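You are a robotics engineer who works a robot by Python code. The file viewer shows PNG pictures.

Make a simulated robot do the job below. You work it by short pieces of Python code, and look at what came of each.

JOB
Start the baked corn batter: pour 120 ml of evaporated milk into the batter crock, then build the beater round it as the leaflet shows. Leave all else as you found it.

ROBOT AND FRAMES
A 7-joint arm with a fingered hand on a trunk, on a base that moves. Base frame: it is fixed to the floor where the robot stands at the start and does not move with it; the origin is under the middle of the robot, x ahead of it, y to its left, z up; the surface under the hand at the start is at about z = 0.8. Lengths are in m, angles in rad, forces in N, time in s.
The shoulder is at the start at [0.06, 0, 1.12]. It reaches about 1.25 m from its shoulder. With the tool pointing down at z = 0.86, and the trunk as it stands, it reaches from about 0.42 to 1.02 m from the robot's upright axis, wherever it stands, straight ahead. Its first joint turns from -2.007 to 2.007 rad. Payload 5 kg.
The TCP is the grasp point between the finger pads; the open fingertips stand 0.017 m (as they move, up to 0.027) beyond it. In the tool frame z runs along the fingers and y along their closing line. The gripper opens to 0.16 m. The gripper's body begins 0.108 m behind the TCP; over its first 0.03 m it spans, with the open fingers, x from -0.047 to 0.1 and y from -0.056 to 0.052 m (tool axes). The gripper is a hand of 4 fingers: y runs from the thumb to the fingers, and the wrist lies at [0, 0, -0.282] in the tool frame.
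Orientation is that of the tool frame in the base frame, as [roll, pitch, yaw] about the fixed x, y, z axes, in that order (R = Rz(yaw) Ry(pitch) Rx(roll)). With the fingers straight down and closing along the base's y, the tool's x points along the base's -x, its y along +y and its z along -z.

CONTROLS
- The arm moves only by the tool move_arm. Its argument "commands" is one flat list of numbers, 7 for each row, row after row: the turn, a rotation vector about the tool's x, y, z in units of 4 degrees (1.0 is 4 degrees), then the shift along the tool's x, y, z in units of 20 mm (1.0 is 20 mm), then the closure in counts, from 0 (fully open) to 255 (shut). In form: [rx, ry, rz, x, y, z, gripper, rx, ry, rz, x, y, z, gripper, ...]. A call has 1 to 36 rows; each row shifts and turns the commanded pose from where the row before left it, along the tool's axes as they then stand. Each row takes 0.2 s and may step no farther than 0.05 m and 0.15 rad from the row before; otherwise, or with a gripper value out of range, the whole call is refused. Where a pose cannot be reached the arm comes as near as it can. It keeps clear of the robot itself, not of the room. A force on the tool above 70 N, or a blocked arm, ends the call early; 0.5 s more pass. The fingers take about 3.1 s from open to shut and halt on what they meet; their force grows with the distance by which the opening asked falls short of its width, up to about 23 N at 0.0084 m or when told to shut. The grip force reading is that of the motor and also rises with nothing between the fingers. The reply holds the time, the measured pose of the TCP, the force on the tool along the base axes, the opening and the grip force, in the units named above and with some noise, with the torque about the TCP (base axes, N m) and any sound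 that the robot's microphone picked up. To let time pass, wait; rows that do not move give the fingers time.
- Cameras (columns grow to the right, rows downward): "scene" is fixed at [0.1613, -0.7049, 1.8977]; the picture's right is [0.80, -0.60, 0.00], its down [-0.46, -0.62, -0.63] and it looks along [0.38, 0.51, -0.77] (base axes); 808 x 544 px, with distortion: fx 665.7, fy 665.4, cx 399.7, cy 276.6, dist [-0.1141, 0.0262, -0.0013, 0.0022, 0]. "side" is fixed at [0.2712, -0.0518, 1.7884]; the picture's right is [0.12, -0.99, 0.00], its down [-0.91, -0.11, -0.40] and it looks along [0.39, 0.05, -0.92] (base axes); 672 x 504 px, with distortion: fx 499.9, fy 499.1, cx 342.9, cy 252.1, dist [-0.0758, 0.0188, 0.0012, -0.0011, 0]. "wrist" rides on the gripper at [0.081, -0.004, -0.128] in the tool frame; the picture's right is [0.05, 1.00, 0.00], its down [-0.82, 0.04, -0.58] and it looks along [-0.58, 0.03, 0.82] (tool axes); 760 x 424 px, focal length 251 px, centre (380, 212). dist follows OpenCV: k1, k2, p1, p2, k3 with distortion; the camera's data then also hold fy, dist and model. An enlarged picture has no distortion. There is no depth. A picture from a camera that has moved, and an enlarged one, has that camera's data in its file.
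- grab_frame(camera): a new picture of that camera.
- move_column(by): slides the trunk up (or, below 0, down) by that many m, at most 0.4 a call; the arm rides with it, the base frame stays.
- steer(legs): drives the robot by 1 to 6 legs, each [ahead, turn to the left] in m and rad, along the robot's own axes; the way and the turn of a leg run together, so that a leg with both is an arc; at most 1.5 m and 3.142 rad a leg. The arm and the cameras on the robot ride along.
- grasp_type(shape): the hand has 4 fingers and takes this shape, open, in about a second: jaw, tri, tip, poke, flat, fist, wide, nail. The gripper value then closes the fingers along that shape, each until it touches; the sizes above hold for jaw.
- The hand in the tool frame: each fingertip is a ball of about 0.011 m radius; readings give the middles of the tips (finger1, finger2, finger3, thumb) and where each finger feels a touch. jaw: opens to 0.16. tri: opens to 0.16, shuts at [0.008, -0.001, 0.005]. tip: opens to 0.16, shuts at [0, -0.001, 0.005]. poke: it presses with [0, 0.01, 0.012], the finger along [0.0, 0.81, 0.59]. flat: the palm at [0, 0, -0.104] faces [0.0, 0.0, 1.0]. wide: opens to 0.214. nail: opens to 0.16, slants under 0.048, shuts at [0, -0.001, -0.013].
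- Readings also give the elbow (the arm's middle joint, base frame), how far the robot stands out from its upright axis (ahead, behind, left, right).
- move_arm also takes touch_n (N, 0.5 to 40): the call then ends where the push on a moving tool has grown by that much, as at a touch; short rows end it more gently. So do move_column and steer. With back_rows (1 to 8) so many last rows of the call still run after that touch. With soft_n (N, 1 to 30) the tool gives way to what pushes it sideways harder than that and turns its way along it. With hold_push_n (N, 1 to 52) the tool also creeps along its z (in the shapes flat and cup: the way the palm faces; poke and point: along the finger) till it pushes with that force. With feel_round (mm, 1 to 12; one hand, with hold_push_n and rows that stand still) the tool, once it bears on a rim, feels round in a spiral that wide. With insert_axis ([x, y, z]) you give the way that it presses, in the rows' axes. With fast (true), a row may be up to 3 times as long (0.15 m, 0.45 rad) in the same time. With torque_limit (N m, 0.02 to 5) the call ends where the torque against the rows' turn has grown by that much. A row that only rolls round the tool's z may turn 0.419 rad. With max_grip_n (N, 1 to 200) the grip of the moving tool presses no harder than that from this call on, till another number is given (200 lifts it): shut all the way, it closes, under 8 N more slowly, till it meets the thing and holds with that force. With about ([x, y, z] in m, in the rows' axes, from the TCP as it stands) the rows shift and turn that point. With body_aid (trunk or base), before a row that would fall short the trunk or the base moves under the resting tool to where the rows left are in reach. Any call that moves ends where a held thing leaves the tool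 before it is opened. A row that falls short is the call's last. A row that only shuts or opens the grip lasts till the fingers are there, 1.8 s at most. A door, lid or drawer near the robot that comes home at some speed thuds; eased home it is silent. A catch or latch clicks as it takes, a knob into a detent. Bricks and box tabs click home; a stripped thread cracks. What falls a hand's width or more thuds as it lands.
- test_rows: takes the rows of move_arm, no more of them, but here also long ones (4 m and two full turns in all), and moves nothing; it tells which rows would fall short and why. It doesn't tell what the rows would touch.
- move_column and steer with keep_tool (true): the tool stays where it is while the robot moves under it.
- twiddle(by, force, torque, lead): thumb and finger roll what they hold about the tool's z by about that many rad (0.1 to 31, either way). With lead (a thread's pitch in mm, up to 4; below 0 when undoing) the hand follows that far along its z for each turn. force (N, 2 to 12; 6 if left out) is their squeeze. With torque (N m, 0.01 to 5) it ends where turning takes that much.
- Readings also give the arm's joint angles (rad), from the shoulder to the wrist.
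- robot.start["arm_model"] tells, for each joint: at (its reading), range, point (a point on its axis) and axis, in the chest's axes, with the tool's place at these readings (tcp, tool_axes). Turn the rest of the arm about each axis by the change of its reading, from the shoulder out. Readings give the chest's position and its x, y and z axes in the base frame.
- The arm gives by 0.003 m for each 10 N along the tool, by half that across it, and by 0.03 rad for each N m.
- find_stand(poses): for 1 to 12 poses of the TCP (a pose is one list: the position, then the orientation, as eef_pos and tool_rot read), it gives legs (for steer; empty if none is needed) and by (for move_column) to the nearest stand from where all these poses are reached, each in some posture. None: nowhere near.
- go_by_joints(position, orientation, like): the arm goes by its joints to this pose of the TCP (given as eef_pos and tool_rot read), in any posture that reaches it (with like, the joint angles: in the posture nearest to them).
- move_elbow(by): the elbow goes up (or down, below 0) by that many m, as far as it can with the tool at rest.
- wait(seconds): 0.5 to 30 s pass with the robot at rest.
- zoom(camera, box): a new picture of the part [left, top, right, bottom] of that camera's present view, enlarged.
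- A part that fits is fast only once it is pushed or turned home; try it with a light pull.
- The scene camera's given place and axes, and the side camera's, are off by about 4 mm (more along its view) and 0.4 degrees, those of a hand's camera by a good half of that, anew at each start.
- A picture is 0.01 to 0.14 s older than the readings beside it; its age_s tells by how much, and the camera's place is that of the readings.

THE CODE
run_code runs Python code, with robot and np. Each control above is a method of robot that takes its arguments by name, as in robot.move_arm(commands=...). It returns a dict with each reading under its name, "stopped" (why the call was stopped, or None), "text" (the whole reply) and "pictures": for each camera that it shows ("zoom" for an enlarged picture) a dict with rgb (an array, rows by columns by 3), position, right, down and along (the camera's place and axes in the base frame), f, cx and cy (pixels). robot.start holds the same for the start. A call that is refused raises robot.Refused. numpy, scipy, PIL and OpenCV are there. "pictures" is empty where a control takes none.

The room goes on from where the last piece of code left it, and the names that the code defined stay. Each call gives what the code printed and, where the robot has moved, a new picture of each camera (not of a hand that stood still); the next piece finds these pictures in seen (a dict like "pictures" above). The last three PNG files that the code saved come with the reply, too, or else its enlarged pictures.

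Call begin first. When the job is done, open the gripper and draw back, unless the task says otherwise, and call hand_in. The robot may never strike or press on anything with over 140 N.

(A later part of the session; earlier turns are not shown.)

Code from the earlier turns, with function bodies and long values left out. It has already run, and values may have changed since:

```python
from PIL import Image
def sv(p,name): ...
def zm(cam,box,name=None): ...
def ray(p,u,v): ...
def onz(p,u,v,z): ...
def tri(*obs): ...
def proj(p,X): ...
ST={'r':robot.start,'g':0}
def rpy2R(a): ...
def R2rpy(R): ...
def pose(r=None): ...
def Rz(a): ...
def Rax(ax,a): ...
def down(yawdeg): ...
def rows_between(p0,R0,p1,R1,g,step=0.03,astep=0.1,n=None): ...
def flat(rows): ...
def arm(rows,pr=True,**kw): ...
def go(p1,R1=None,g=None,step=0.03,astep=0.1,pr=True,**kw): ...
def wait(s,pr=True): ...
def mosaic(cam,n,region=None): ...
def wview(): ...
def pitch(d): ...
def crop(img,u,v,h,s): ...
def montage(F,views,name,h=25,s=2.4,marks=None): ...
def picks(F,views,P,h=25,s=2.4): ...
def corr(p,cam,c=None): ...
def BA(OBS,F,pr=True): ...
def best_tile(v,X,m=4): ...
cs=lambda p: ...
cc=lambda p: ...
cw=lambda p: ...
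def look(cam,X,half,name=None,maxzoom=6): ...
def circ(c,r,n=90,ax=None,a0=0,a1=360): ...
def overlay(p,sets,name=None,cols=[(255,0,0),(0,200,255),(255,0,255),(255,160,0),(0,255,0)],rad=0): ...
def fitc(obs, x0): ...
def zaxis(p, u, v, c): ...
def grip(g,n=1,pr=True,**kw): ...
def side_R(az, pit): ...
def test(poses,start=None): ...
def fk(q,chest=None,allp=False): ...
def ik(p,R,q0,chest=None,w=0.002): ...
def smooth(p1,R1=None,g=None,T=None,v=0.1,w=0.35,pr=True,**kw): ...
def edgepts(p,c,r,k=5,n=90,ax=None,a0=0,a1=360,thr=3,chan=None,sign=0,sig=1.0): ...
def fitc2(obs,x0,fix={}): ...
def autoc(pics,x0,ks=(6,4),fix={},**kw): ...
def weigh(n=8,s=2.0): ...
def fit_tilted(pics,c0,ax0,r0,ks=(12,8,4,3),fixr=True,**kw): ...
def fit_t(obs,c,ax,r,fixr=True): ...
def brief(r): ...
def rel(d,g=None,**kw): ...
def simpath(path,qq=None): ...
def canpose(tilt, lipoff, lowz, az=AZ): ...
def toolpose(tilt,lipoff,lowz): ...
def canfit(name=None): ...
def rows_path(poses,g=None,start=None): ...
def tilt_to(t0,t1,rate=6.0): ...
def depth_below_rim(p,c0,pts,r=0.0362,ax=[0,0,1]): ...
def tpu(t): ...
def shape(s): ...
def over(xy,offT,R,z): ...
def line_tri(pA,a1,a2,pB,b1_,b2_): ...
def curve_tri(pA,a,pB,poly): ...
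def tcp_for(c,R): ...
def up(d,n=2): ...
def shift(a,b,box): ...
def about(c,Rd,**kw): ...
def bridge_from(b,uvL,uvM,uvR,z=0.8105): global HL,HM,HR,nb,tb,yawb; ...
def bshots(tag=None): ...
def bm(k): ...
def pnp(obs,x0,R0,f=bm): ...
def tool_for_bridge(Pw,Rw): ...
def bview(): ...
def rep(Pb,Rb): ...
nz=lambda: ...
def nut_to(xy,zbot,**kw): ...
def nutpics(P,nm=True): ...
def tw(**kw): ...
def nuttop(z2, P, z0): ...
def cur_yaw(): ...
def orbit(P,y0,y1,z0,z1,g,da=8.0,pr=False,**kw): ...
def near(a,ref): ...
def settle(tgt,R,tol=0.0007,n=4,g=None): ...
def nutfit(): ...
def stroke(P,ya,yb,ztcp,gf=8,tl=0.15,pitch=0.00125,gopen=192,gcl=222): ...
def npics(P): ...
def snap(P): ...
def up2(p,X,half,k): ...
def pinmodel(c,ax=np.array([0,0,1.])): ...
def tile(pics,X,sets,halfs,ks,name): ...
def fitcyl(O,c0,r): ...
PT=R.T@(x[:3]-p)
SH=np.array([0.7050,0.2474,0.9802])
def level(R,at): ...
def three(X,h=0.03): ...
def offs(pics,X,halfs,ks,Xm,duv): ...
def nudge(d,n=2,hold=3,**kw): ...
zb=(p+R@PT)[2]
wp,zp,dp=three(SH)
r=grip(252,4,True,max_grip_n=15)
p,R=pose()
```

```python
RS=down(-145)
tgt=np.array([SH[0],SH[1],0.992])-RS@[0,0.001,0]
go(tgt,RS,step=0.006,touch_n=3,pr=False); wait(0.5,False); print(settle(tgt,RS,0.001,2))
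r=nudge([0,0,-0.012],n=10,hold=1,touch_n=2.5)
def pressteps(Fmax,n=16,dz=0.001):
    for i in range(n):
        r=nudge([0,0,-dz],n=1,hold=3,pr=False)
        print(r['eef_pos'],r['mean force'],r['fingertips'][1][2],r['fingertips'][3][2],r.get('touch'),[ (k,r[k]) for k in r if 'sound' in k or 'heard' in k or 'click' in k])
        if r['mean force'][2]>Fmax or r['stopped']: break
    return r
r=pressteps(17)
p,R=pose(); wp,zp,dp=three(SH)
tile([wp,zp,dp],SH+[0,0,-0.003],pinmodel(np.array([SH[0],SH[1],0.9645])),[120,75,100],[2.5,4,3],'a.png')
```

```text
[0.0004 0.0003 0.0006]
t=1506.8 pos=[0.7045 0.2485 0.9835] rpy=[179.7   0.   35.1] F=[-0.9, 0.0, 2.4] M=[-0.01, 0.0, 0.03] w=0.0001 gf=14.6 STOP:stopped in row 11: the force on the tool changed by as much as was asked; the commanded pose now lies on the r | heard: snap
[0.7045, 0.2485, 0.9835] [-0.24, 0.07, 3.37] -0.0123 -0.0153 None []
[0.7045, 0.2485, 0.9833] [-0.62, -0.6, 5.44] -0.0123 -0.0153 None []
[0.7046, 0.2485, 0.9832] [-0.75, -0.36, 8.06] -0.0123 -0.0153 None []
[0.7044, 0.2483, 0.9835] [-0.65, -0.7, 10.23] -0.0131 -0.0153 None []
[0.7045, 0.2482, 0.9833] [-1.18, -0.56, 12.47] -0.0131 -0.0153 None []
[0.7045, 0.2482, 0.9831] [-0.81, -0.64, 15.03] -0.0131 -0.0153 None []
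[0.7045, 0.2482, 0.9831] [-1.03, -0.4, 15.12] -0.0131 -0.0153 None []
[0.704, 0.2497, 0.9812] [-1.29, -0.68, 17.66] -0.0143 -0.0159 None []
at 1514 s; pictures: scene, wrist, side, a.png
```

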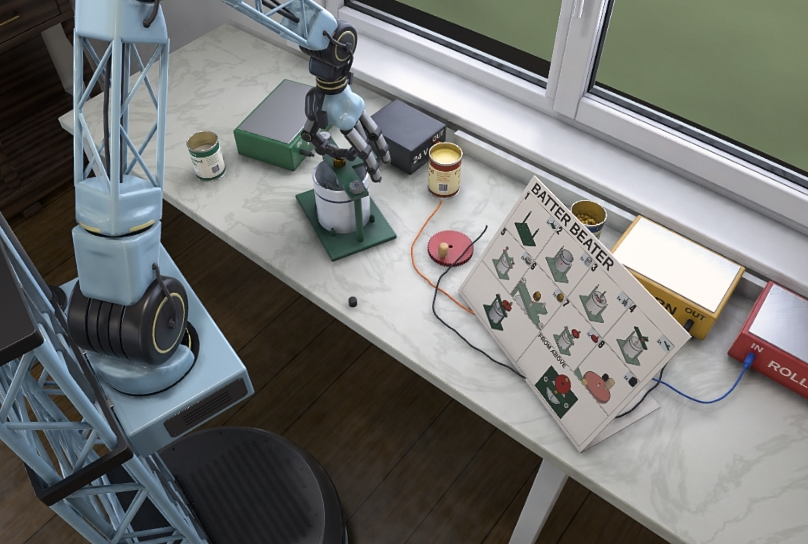

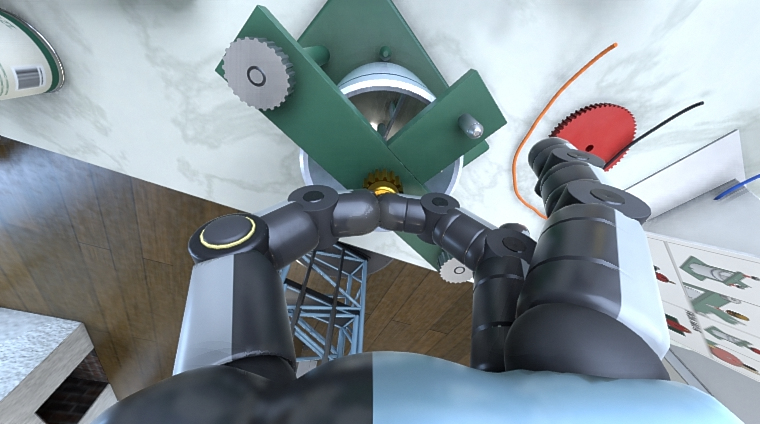

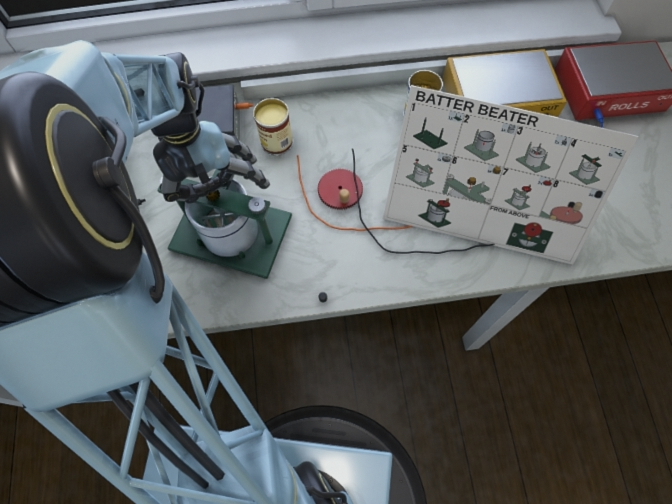

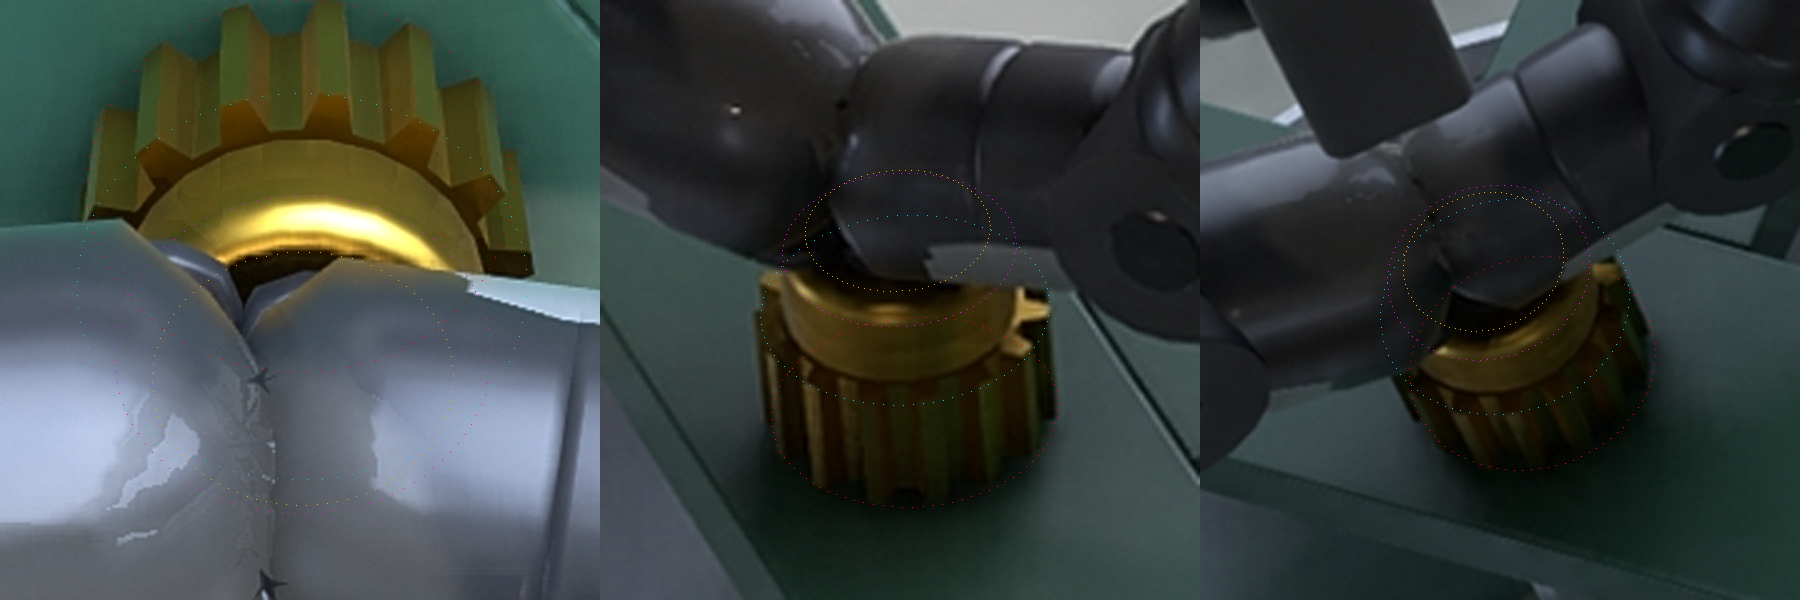

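```python
up(0.03,3)
grip(205,3,False)
tgt=np.array([SH[0],SH[1],0.9675])-RS@[0.0005,-0.002,0]
go(tgt+[0,0,0.025],RS,pr=False); wait(0.5,False); print(settle(tgt+[0,0,0.025],RS,0.001,2))
go(tgt,RS,step=0.004,touch_n=2.5); wait(0.5,False)
r=arm([[0,0,0,0,0,0,234]]*4,max_grip_n=5)
d0=look('side',[SH[0],SH[1],0.92],0.06); s0=look('scene',[SH[0],SH[1],0.94],0.04)
r=nudge([0,0,0.004],n=5,hold=3,touch_n=3)
d1=look('side',[SH[0],SH[1],0.92],0.06); s1=look('scene',[SH[0],SH[1],0.94],0.04)
Image.fromarray(np.hstack([d0['rgb'],d1['rgb']])).save('a.png'); Image.fromarray(np.hstack([s0['rgb'],s1['rgb']])).save('b.png')
```

```text
t=1515.3 pos=[0.7045 0.2476 1.0056] rpy=[179.9   0.1  35. ] F=[0.0, 0.5, 0.0] M=[-0.02, 0.02, 0.01] w=0.0001 gf=14.8 | mean force: [0.24, 0.0, 0.25]
[ 0.0001 -0.0003  0.0002]
t=1522.5 pos=[0.7056 0.2452 0.9671] rpy=[180.   -0.1  35.1] F=[-0.4, 0.1, 0.5] M=[0.04, -0.01, -0.01] w=0.0314 gf=0.1
t=1525.0 pos=[0.7058 0.2451 0.9674] rpy=[180.   -0.1  35.1] F=[0.4, 0.7, 0.3] M=[-0.05, -0.01, -0.02] w=0.0185 gf=5.4 | mean force: [-0.15, 0.15, 0.27] | touch: [None, [-0.0007, 0.0099, -0.0118], None, [0.0007, -0.013, -0.014]]
t=1526.7 pos=[0.7048 0.246  0.9717] rpy=[180.   -0.1  35.1] F=[0.0, 0.3, -2.4] M=[0.0, -0.03, 0.03] w=0.0182 gf=5.8 | mean force: [-0.01, 0.05, -2.39] | touch: [None, [0.0006, 0.0097, -0.0123], None, [0.0015, -0.0134, -0.0133]]
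at 1527 s; pictures: scene, wrist, side, a.png, b.png
```

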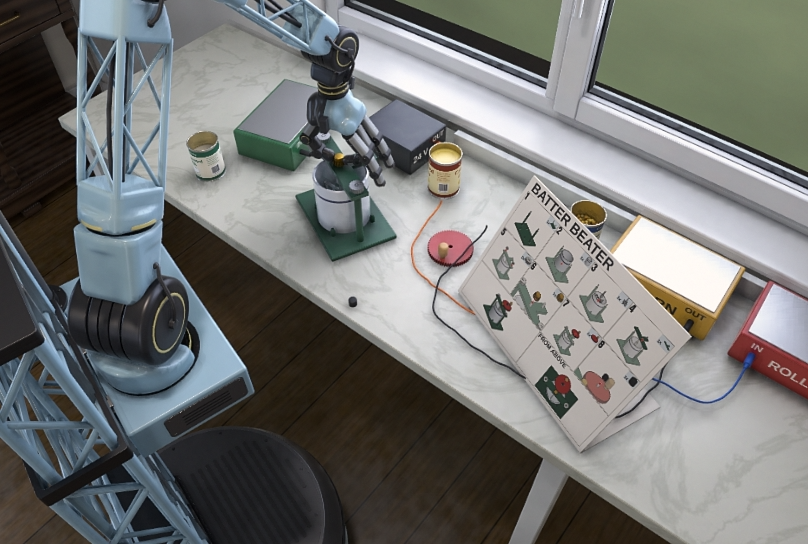

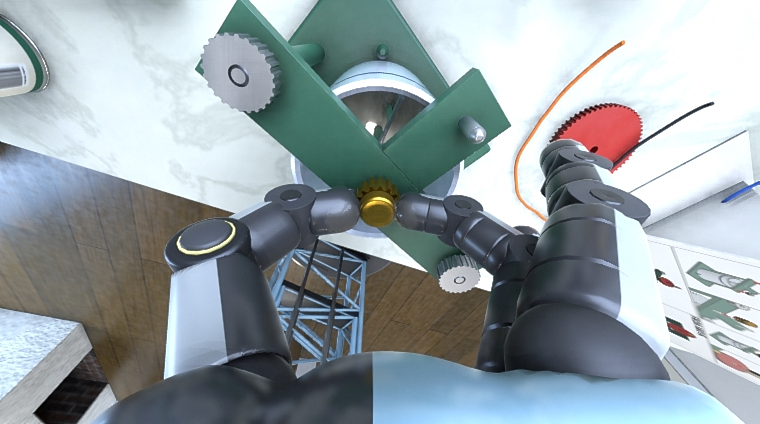

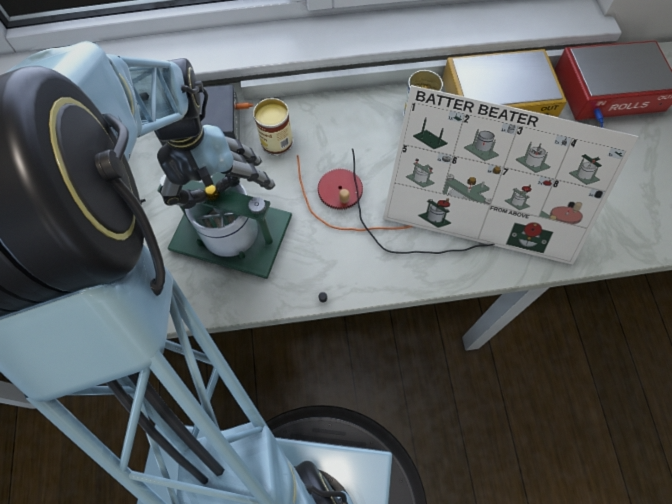

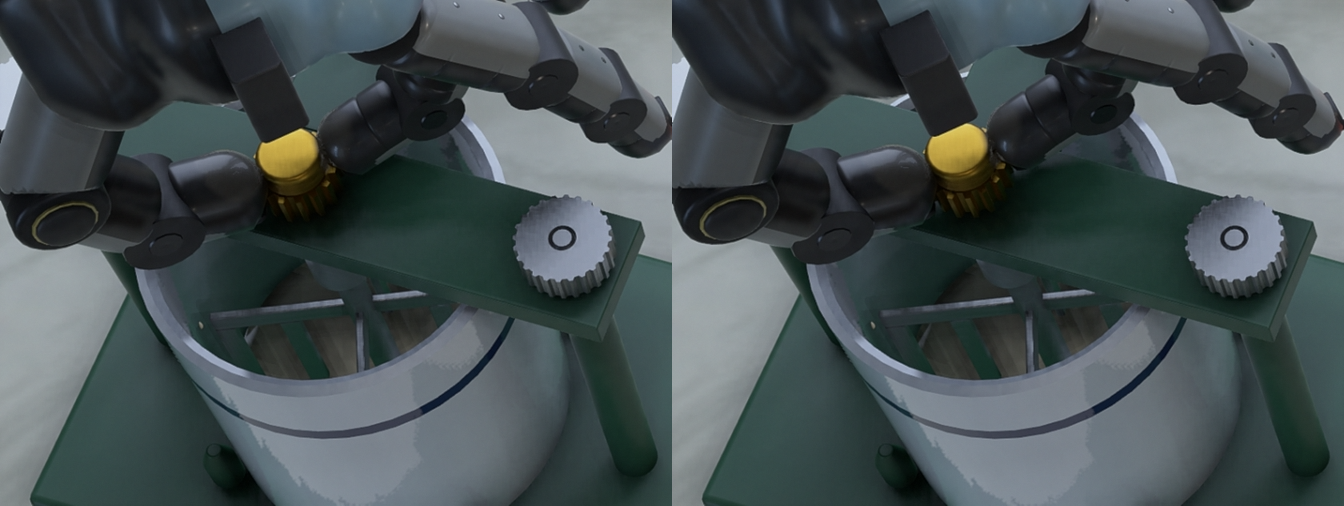

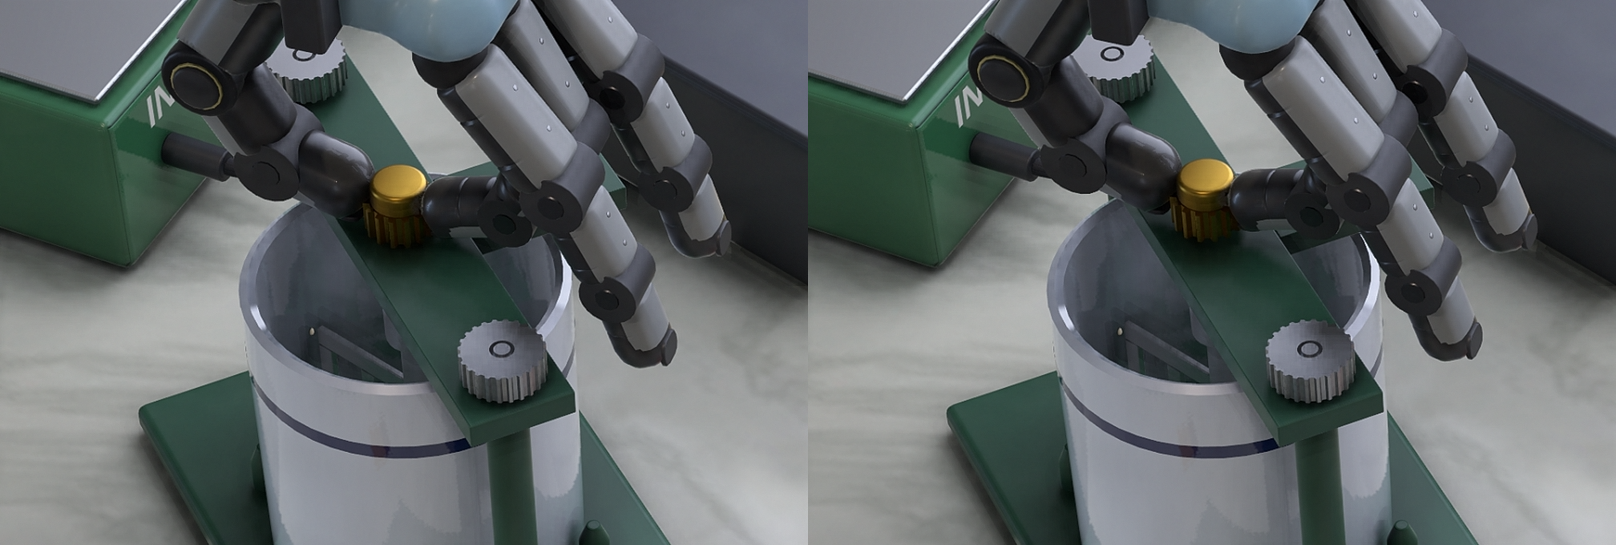

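```python
r=nudge([0,0,-0.004],n=5,hold=2,touch_n=4)
grip(205,3,True)
up(0.045,3)
RG=down(-62)
smooth([0.745,0.225,1.04],RG); wait(0.6,False)
X=np.array([0.766,0.237,0.985])
wp,zp,dp=three(X,0.03)
tile([wp,zp,dp],X,[np.array([X])],[120,60,75],[2.5,5,4],'a.png')
qs=[up2(q,X,h,k) for q,h,k in zip([wp,zp,dp],[120,60,75],[2.5,5,4])]
```

```text
t=1528.3 pos=[0.7064 0.2461 0.9678] rpy=[180.   -0.1  35.1] F=[-0.7, 0.2, 1.5] M=[-0.01, -0.01, 0.0] w=0.0190 gf=4.7 | mean force: [-0.97, 0.45, 1.45] | touch: [None, [-0.0002, 0.009, -0.0121], None, [0.0009, -0.0135, -0.015]]
t=1530.5 pos=[0.7066 0.246  0.9673] rpy=[180.   -0.1  35.1] F=[0.2, 0.2, -0.7] M=[0.02, 0.02, 0.0] w=0.0316 gf=0.0 | mean force: [-0.21, -0.03, 0.62]
t=1532.0 pos=[0.7045 0.2455 1.0122] rpy=[180.   -0.1  35.1] F=[-0.1, 0.0, -0.1] M=[0.02, 0.02, 0.01] w=0.0316 gf=0.1 | mean force: [-0.13, -0.06, 0.36]
t=1538.9 pos=[0.7469 0.2249 1.0405] rpy=[179.7   0.5 118.1] F=[0.1, 0.2, -0.7] M=[0.0, -0.01, -0.01] w=0.0316 gf=0.1
at 1540 s; pictures: scene, wrist, side, a.png
```

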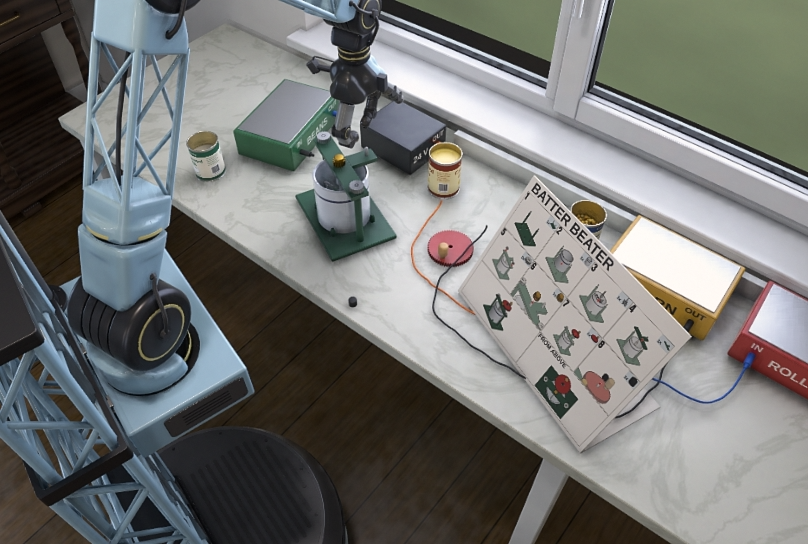

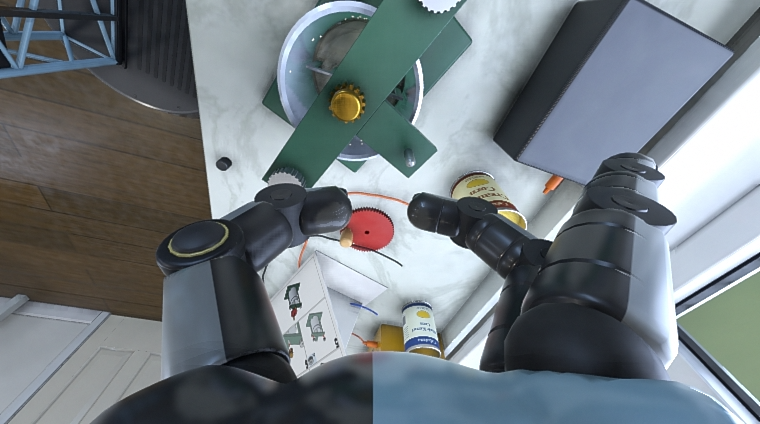

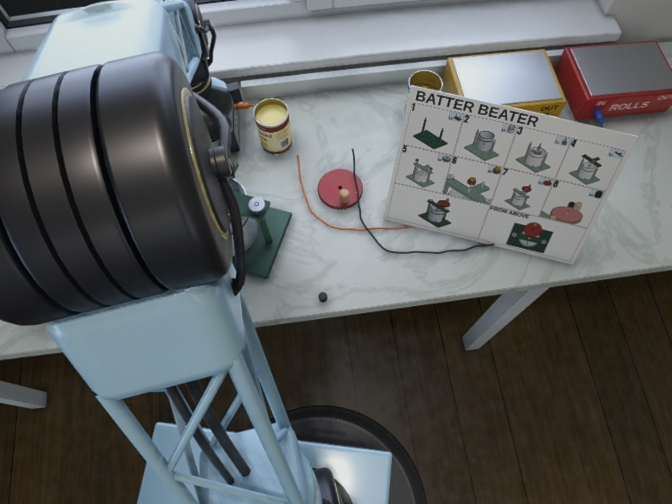

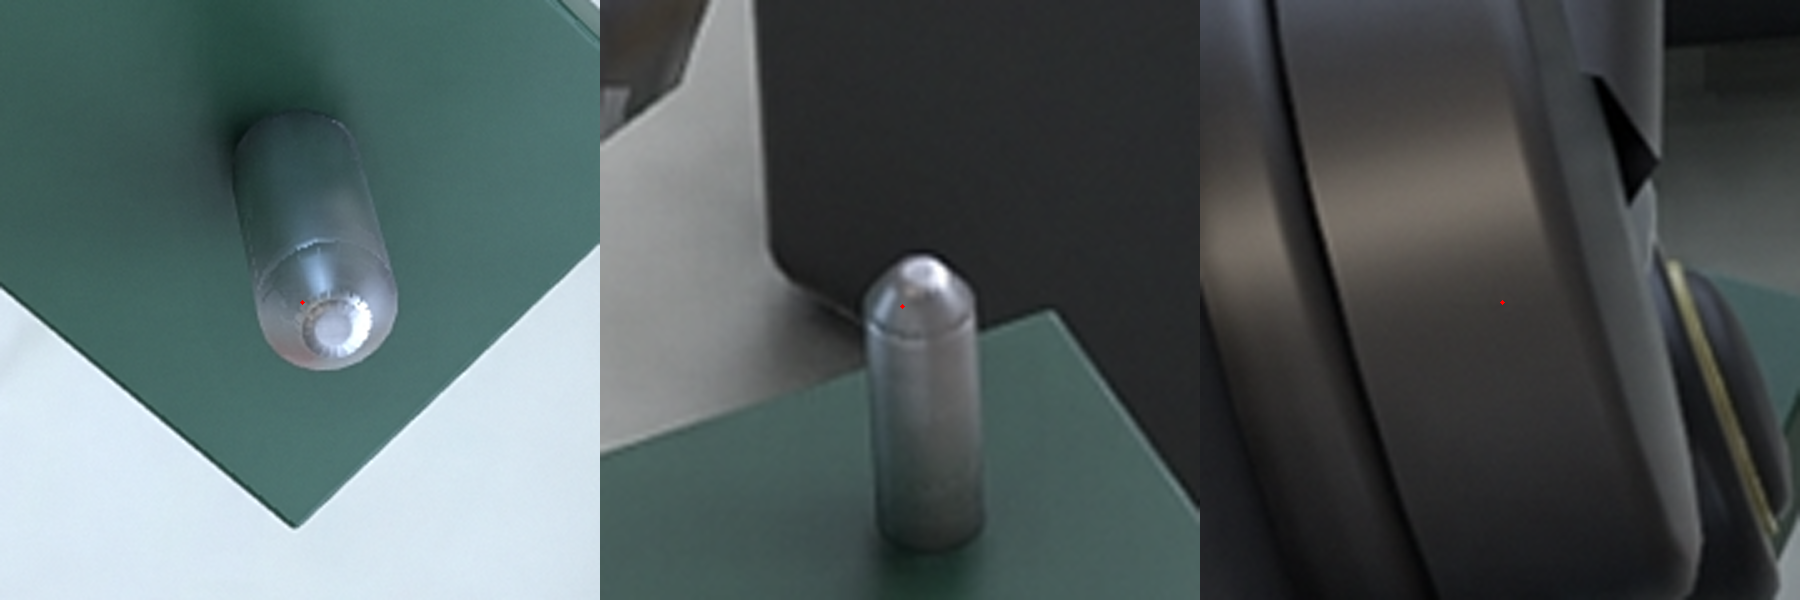

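```python
PN,e=tri((qs[0],334,326),(qs[1],322,270)); print(PN,e)
qs_pin=qs
KN=np.array([0.8085,0.0116,0.847])
path=[([0.80,0.03,1.04],RG),([0.8085,0.0116,0.90],RG),([0.8085,0.0116,0.83],RG)]
test(path); simpath(path)
```

```text
[0.7679 0.2373 0.987 ] [0.0002, 0.0002]
4 every row is in reach
fingertips at the last pose, as now bent (base frame): [[0.9, 0.096, 0.842], [0.829, 0.024, 0.842], [0.929, 0.043, 0.844], [0.78, -0.002, 0.844]]
Traceback (most recent call last):
  File "code27", line 8, in simpath
    qq,e=ik(pp+(np.array(p1)-pp)*s_,RR@Rot.from_rotvec(rv*s_).as_matrix(),qq)
         ~~^^^^^^^^^^^^^^^^^^^^^^^^^^^^^^^^^^^^^^^^^^^^^^^^^^^^^^^^^^^^^^^^^^
  File "code18", line 16, in ik
    s=least_squares(res,np.clip(q0,QR[:,0]+0.03,QR[:,1]-0.03),bounds=(QR[:,0]+0.02,QR[:,1]-0.02))
  File "code18", line 15, in res
    a,b=fk(q,chest); return np.concatenate([a-p,0.3*Rot.from_matrix(b@R.T).as_rotvec(),w*(q-q0)])
        ~~^^^^^^^^^
  File "code18", line 7, in fk
    pts.append(R@PT[i]+t+ch)
               ~^~~~~~
ValueError: matmul: Input operand 1 does not have enough dimensions (has 0, gufunc core with signature (n?,k),(k,m?)->(n?,m?) requires 1)
at 1540 s; pictures: scene, wrist, side
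```

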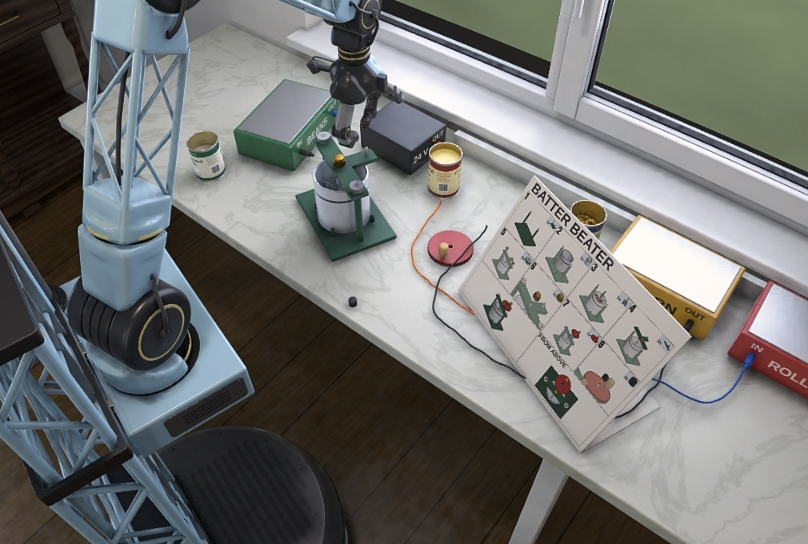

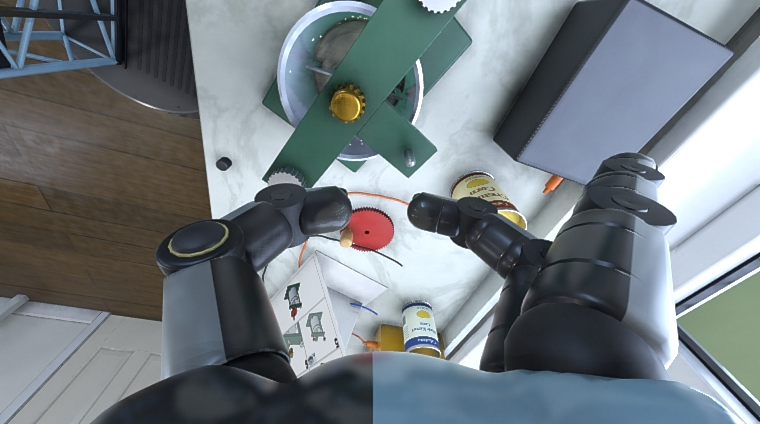

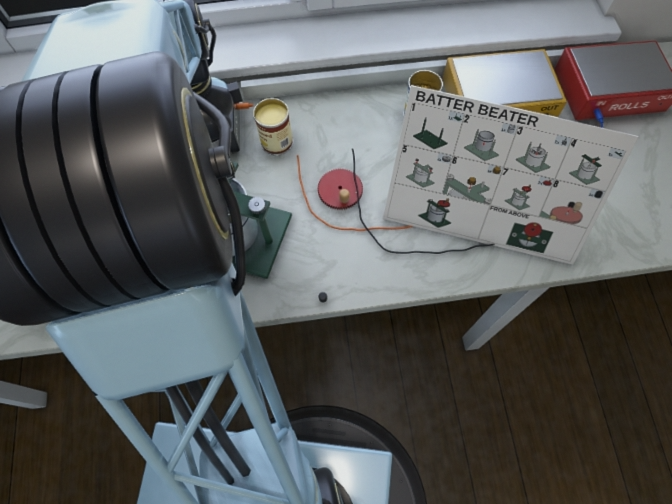

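```python
am=robot.start['arm_model']
PT=np.array(am['point']); print(fk(np.array(ST['r']['joint angles']))[0],pose()[0])
simpath(path)
smooth([0.80,0.04,1.04],RG)
smooth([0.8085,0.02,0.91],RG); wait(0.6,False)
wg=look('wrist',[0.835,0.02,0.82],0.07,'a.png'); zg=look('scene',[0.835,0.02,0.82],0.06,'b.png'); wk=look('wrist',KN-[0,0,0.015],0.03,'c.png')
```

```text
[0.7465 0.2268 1.04  ] [0.7469 0.2249 1.0405]
[0.8  0.03 1.04] [-0.11  0.39 -0.08  1.83  0.04  0.92 -0.48] 0.0 [[0.41, 0.02, 1.57], [0.8, 0.03, 1.32]]
[0.808 0.012 0.9  ] [-0.07  0.58 -0.07  1.89  0.06  0.67 -0.53] 0.0 [[0.49, 0.02, 1.51], [0.81, 0.01, 1.18]]
[0.808 0.012 0.83 ] [-0.06  0.69 -0.06  1.9   0.07  0.56 -0.53] 0.0 [[0.53, 0.02, 1.48], [0.81, 0.01, 1.11]]
t=1543.1 pos=[0.7998 0.04   1.0391] rpy=[-179.6    0.1  118.1] F=[-0.7, 0.6, -0.1] M=[0.0, -0.02, -0.02] w=0.0316 gf=0.0
t=1545.6 pos=[0.8075 0.0201 0.9089] rpy=[-179.9   -0.2  118. ] F=[0.1, 0.2, 0.1] M=[0.02, 0.01, -0.03] w=0.0316 gf=0.0
at 1546 s; pictures: scene, wrist, side, a.png, b.png, c.png
```

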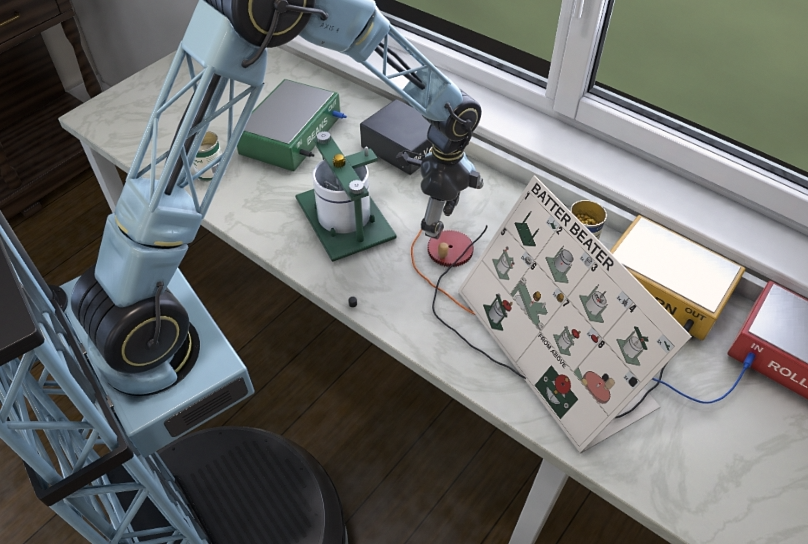

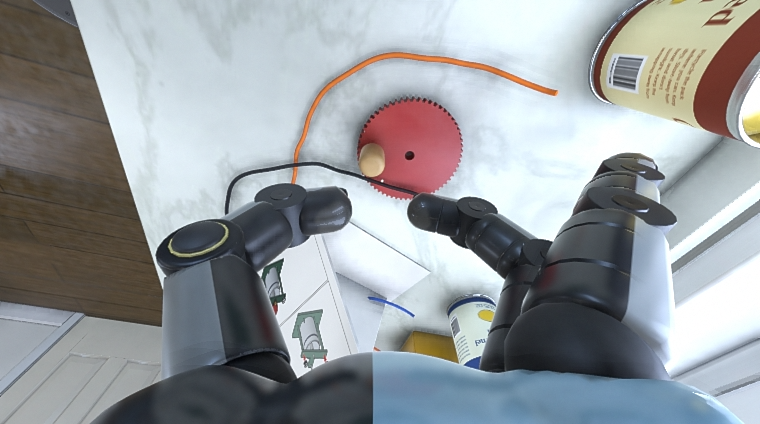

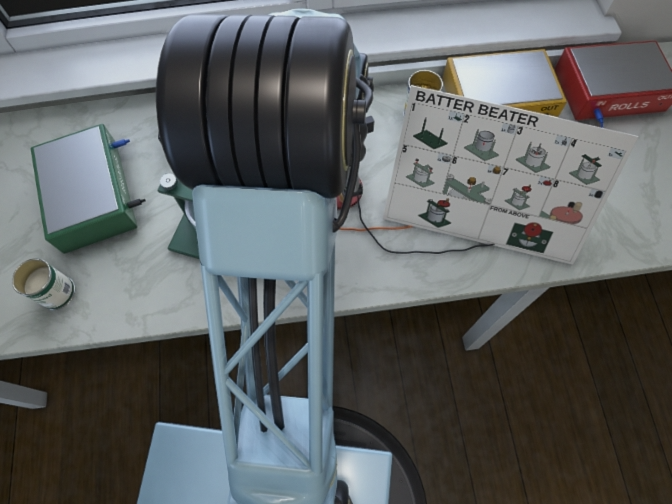

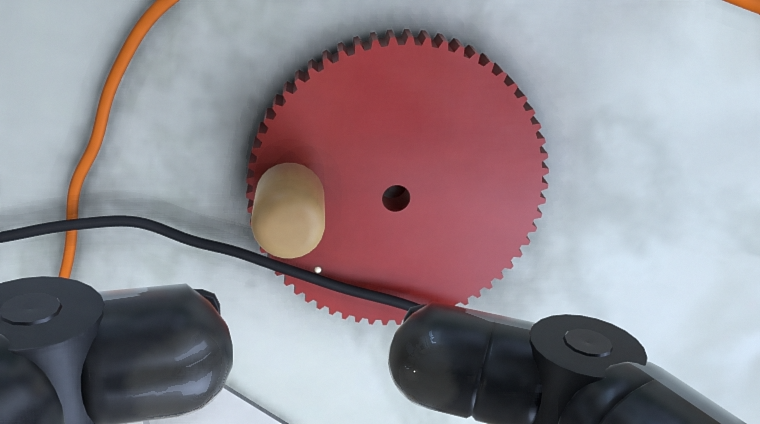

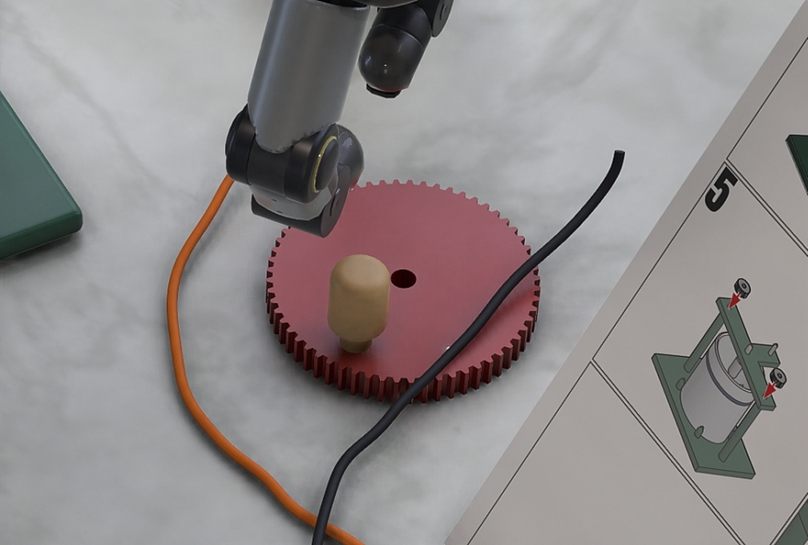

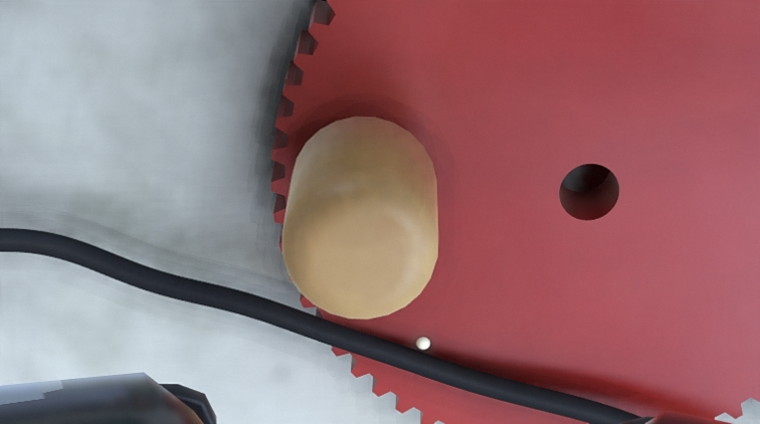

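```python
xh,e,n=autoc([wk,zg],[0.8393,0.0235,0.811,0.0045],ks=(10,6,4)); print('hole',xh,e,n)
print('w only',autoc([wk],xh,ks=(6,4),fix={2:0.8105}),'s only',autoc([zg],xh,ks=(6,4),fix={2:0.8105}))
Kt,e=tri((wk,360,255),(zg,359,269)); print('knob top',Kt,e)
S=[circ([Kt[0],Kt[1],z],0.0105,90) for z in (0.824,0.842)]+[circ([Kt[0],Kt[1],0.8105],0.0055,60),circ(xh[:3],0.0515,300)]
overlay(zg,S,'a.png'); overlay(wk,S,'b.png'); overlay(wg,S,'c.png')
```

```text
hole [0.8395 0.024  0.8108 0.0047] 0.00011 [90, 90]
w only (array([0.8397, 0.0239, 0.8105, 0.0048]), 1e-05, [90]) s only (array([0.8395, 0.0243, 0.8105, 0.0047]), 0.0, [90])
knob top [0.8058 0.0114 0.8492] [0.0, 0.0]
at 1546 s; pictures: a.png, b.png, c.png
```

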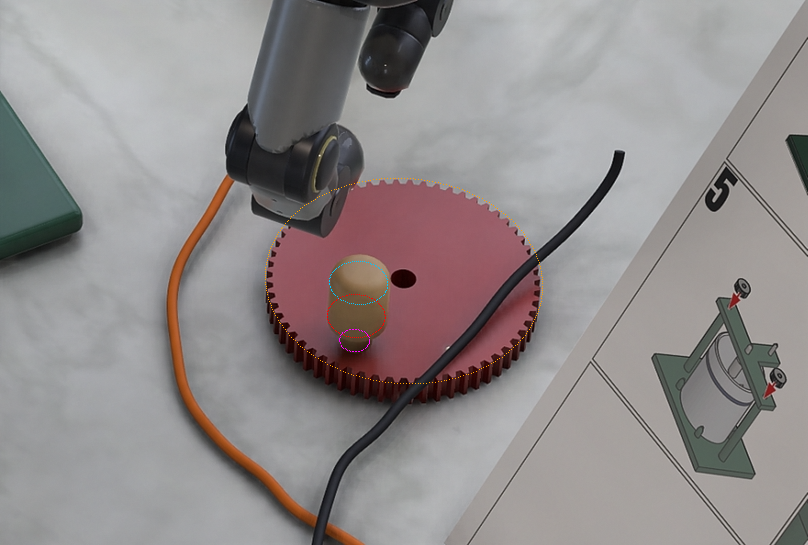

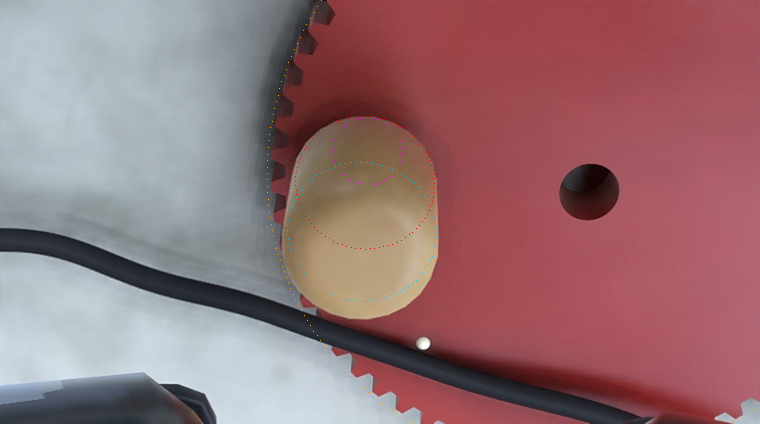

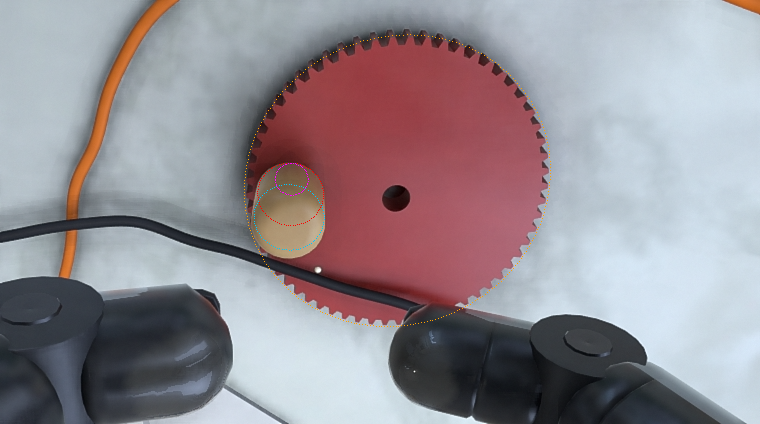

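```python
KN=np.array([0.8058,0.0114,0.849]); GH=np.array([0.8396,0.024,0.8105])
RG=down(-67.5)
t0=np.array([KN[0],KN[1],0.8265])-RG@[0.0005,-0.002,0]
go(t0+[0,0,0.04],RG,g=196,step=0.015,pr=False); wait(0.5,False); print(settle(t0+[0,0,0.04],RG,0.001,2))
r=go(t0,RG,step=0.005,touch_n=2.5); wait(0.5,False); print(settle(t0,RG,0.001,2))
p,R=pose()
wk=look('wrist',p+R@[0,0.012,-0.005],0.04); zg=look('scene',[0.835,0.02,0.82],0.06,'b.png')
S=[circ([KN[0],KN[1],z],0.0105,90) for z in (0.824,0.842)]+[np.array([p+R@[0.0005,-0.002,-0.0225]]),circ(GH,0.0047,60)]
overlay(wk,S,'a.png')
```

```text
[-0.     -0.0003 -0.0003]
t=1552.2 pos=[0.8074 0.0119 0.8261] rpy=[-180.     0.2  112.5] F=[-0.9, -0.1, 0.3] M=[-0.03, 0.02, -0.01] w=0.0360 gf=0.0
[-0.0003  0.0002  0.    ]
at 1553 s; pictures: scene, wrist, side, b.png, a.png
```

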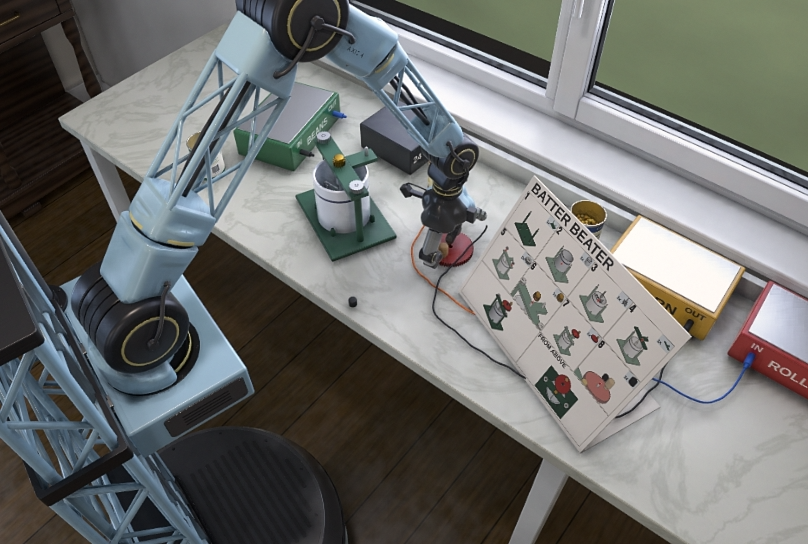

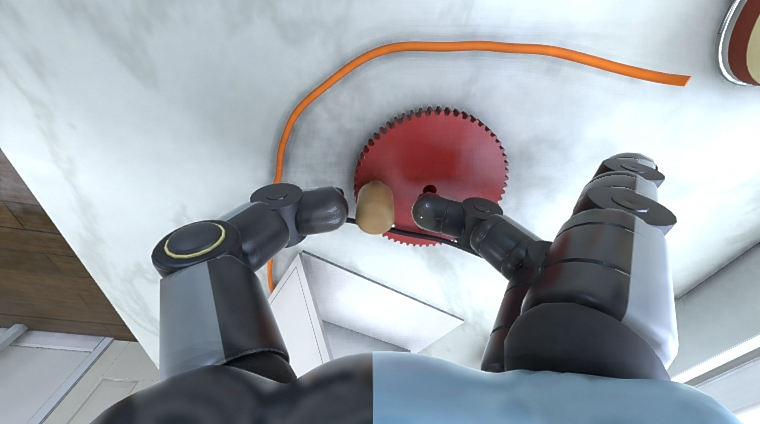

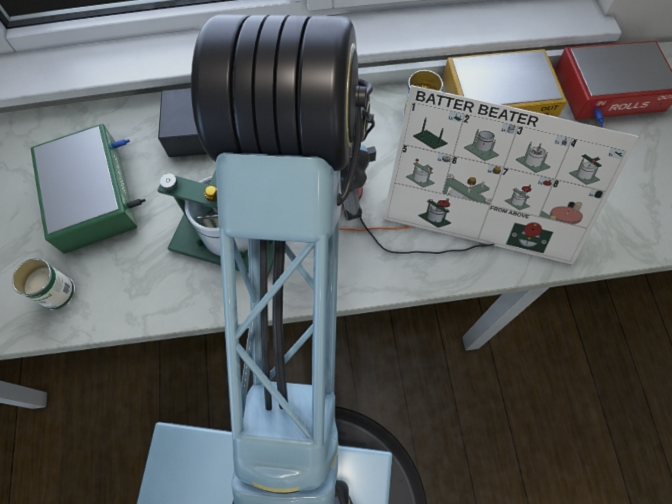

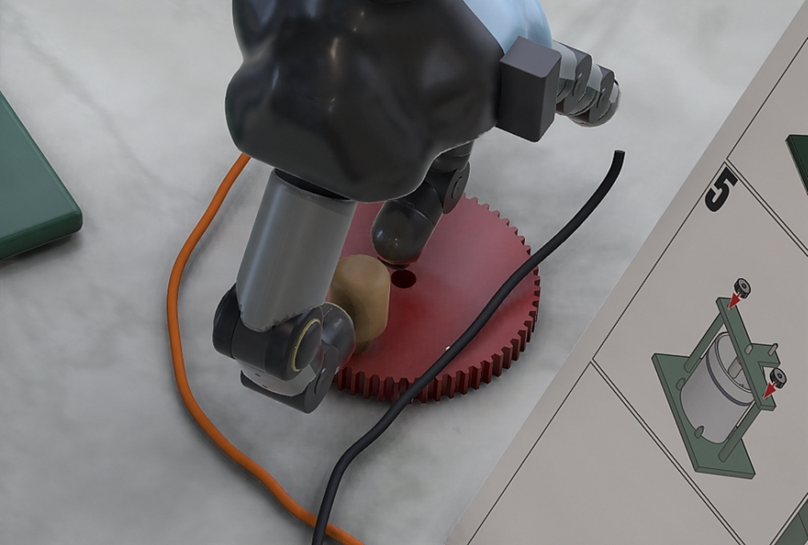

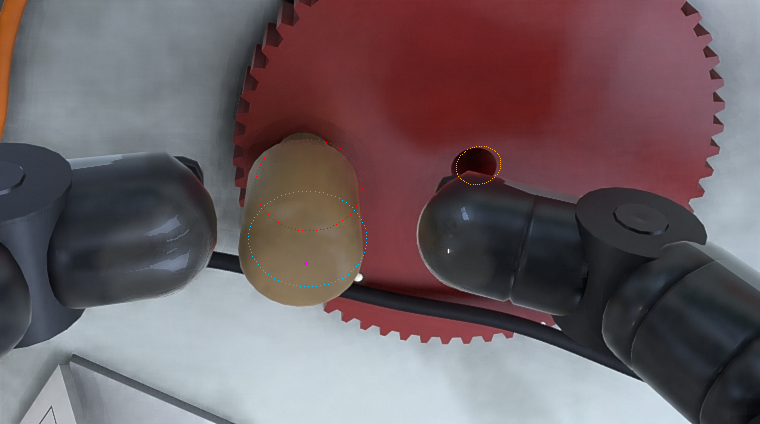

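```python
arm([[0,0,0,0,-0.06,0,196],[0,0,0,0,0,0,196]],pr=False)
r=arm([[0,0,0,0,0,0,255]]*5,max_grip_n=200); print(r['fingertips'])
r=nudge([0,0.002,0.004],n=3,hold=4)
p,R=pose()
wk=look('wrist',p+R@[0,0.02,0.0],0.06,'a.png'); zg=look('scene',[0.835,0.02,0.82],0.06,'b.png')
```

```text
t=1555.9 pos=[0.8071 0.011  0.8254] rpy=[179.9   0.2 112.5] F=[-1.5, -0.5, 0.0] M=[0.05, -0.05, 0.02] w=0.0158 gf=23.3 | mean force: [-0.21, 0.1, 0.16] | touch: [None, [-0.0012, 0.0096, -0.0106], None, [0.0007, -0.0124, -0.0147]]
[[0.0293, 0.1023, 0.0013], [-0.0004, 0.0161, -0.0124], [-0.0301, 0.0944, 0.0042], [-0.0004, -0.0216, -0.0152]]
t=1557.4 pos=[0.8066 0.0134 0.8299] rpy=[-180.     0.2  112.5] F=[0.1, -0.4, -1.8] M=[-0.02, 0.04, -0.01] w=0.0152 gf=23.3 | mean force: [0.12, -0.06, -1.99] | touch: [None, [-0.0011, 0.0085, -0.0114], None, [-0.0004, -0.0116, -0.0141]]
at 1557 s; pictures: scene, wrist, side, a.png, b.png
```

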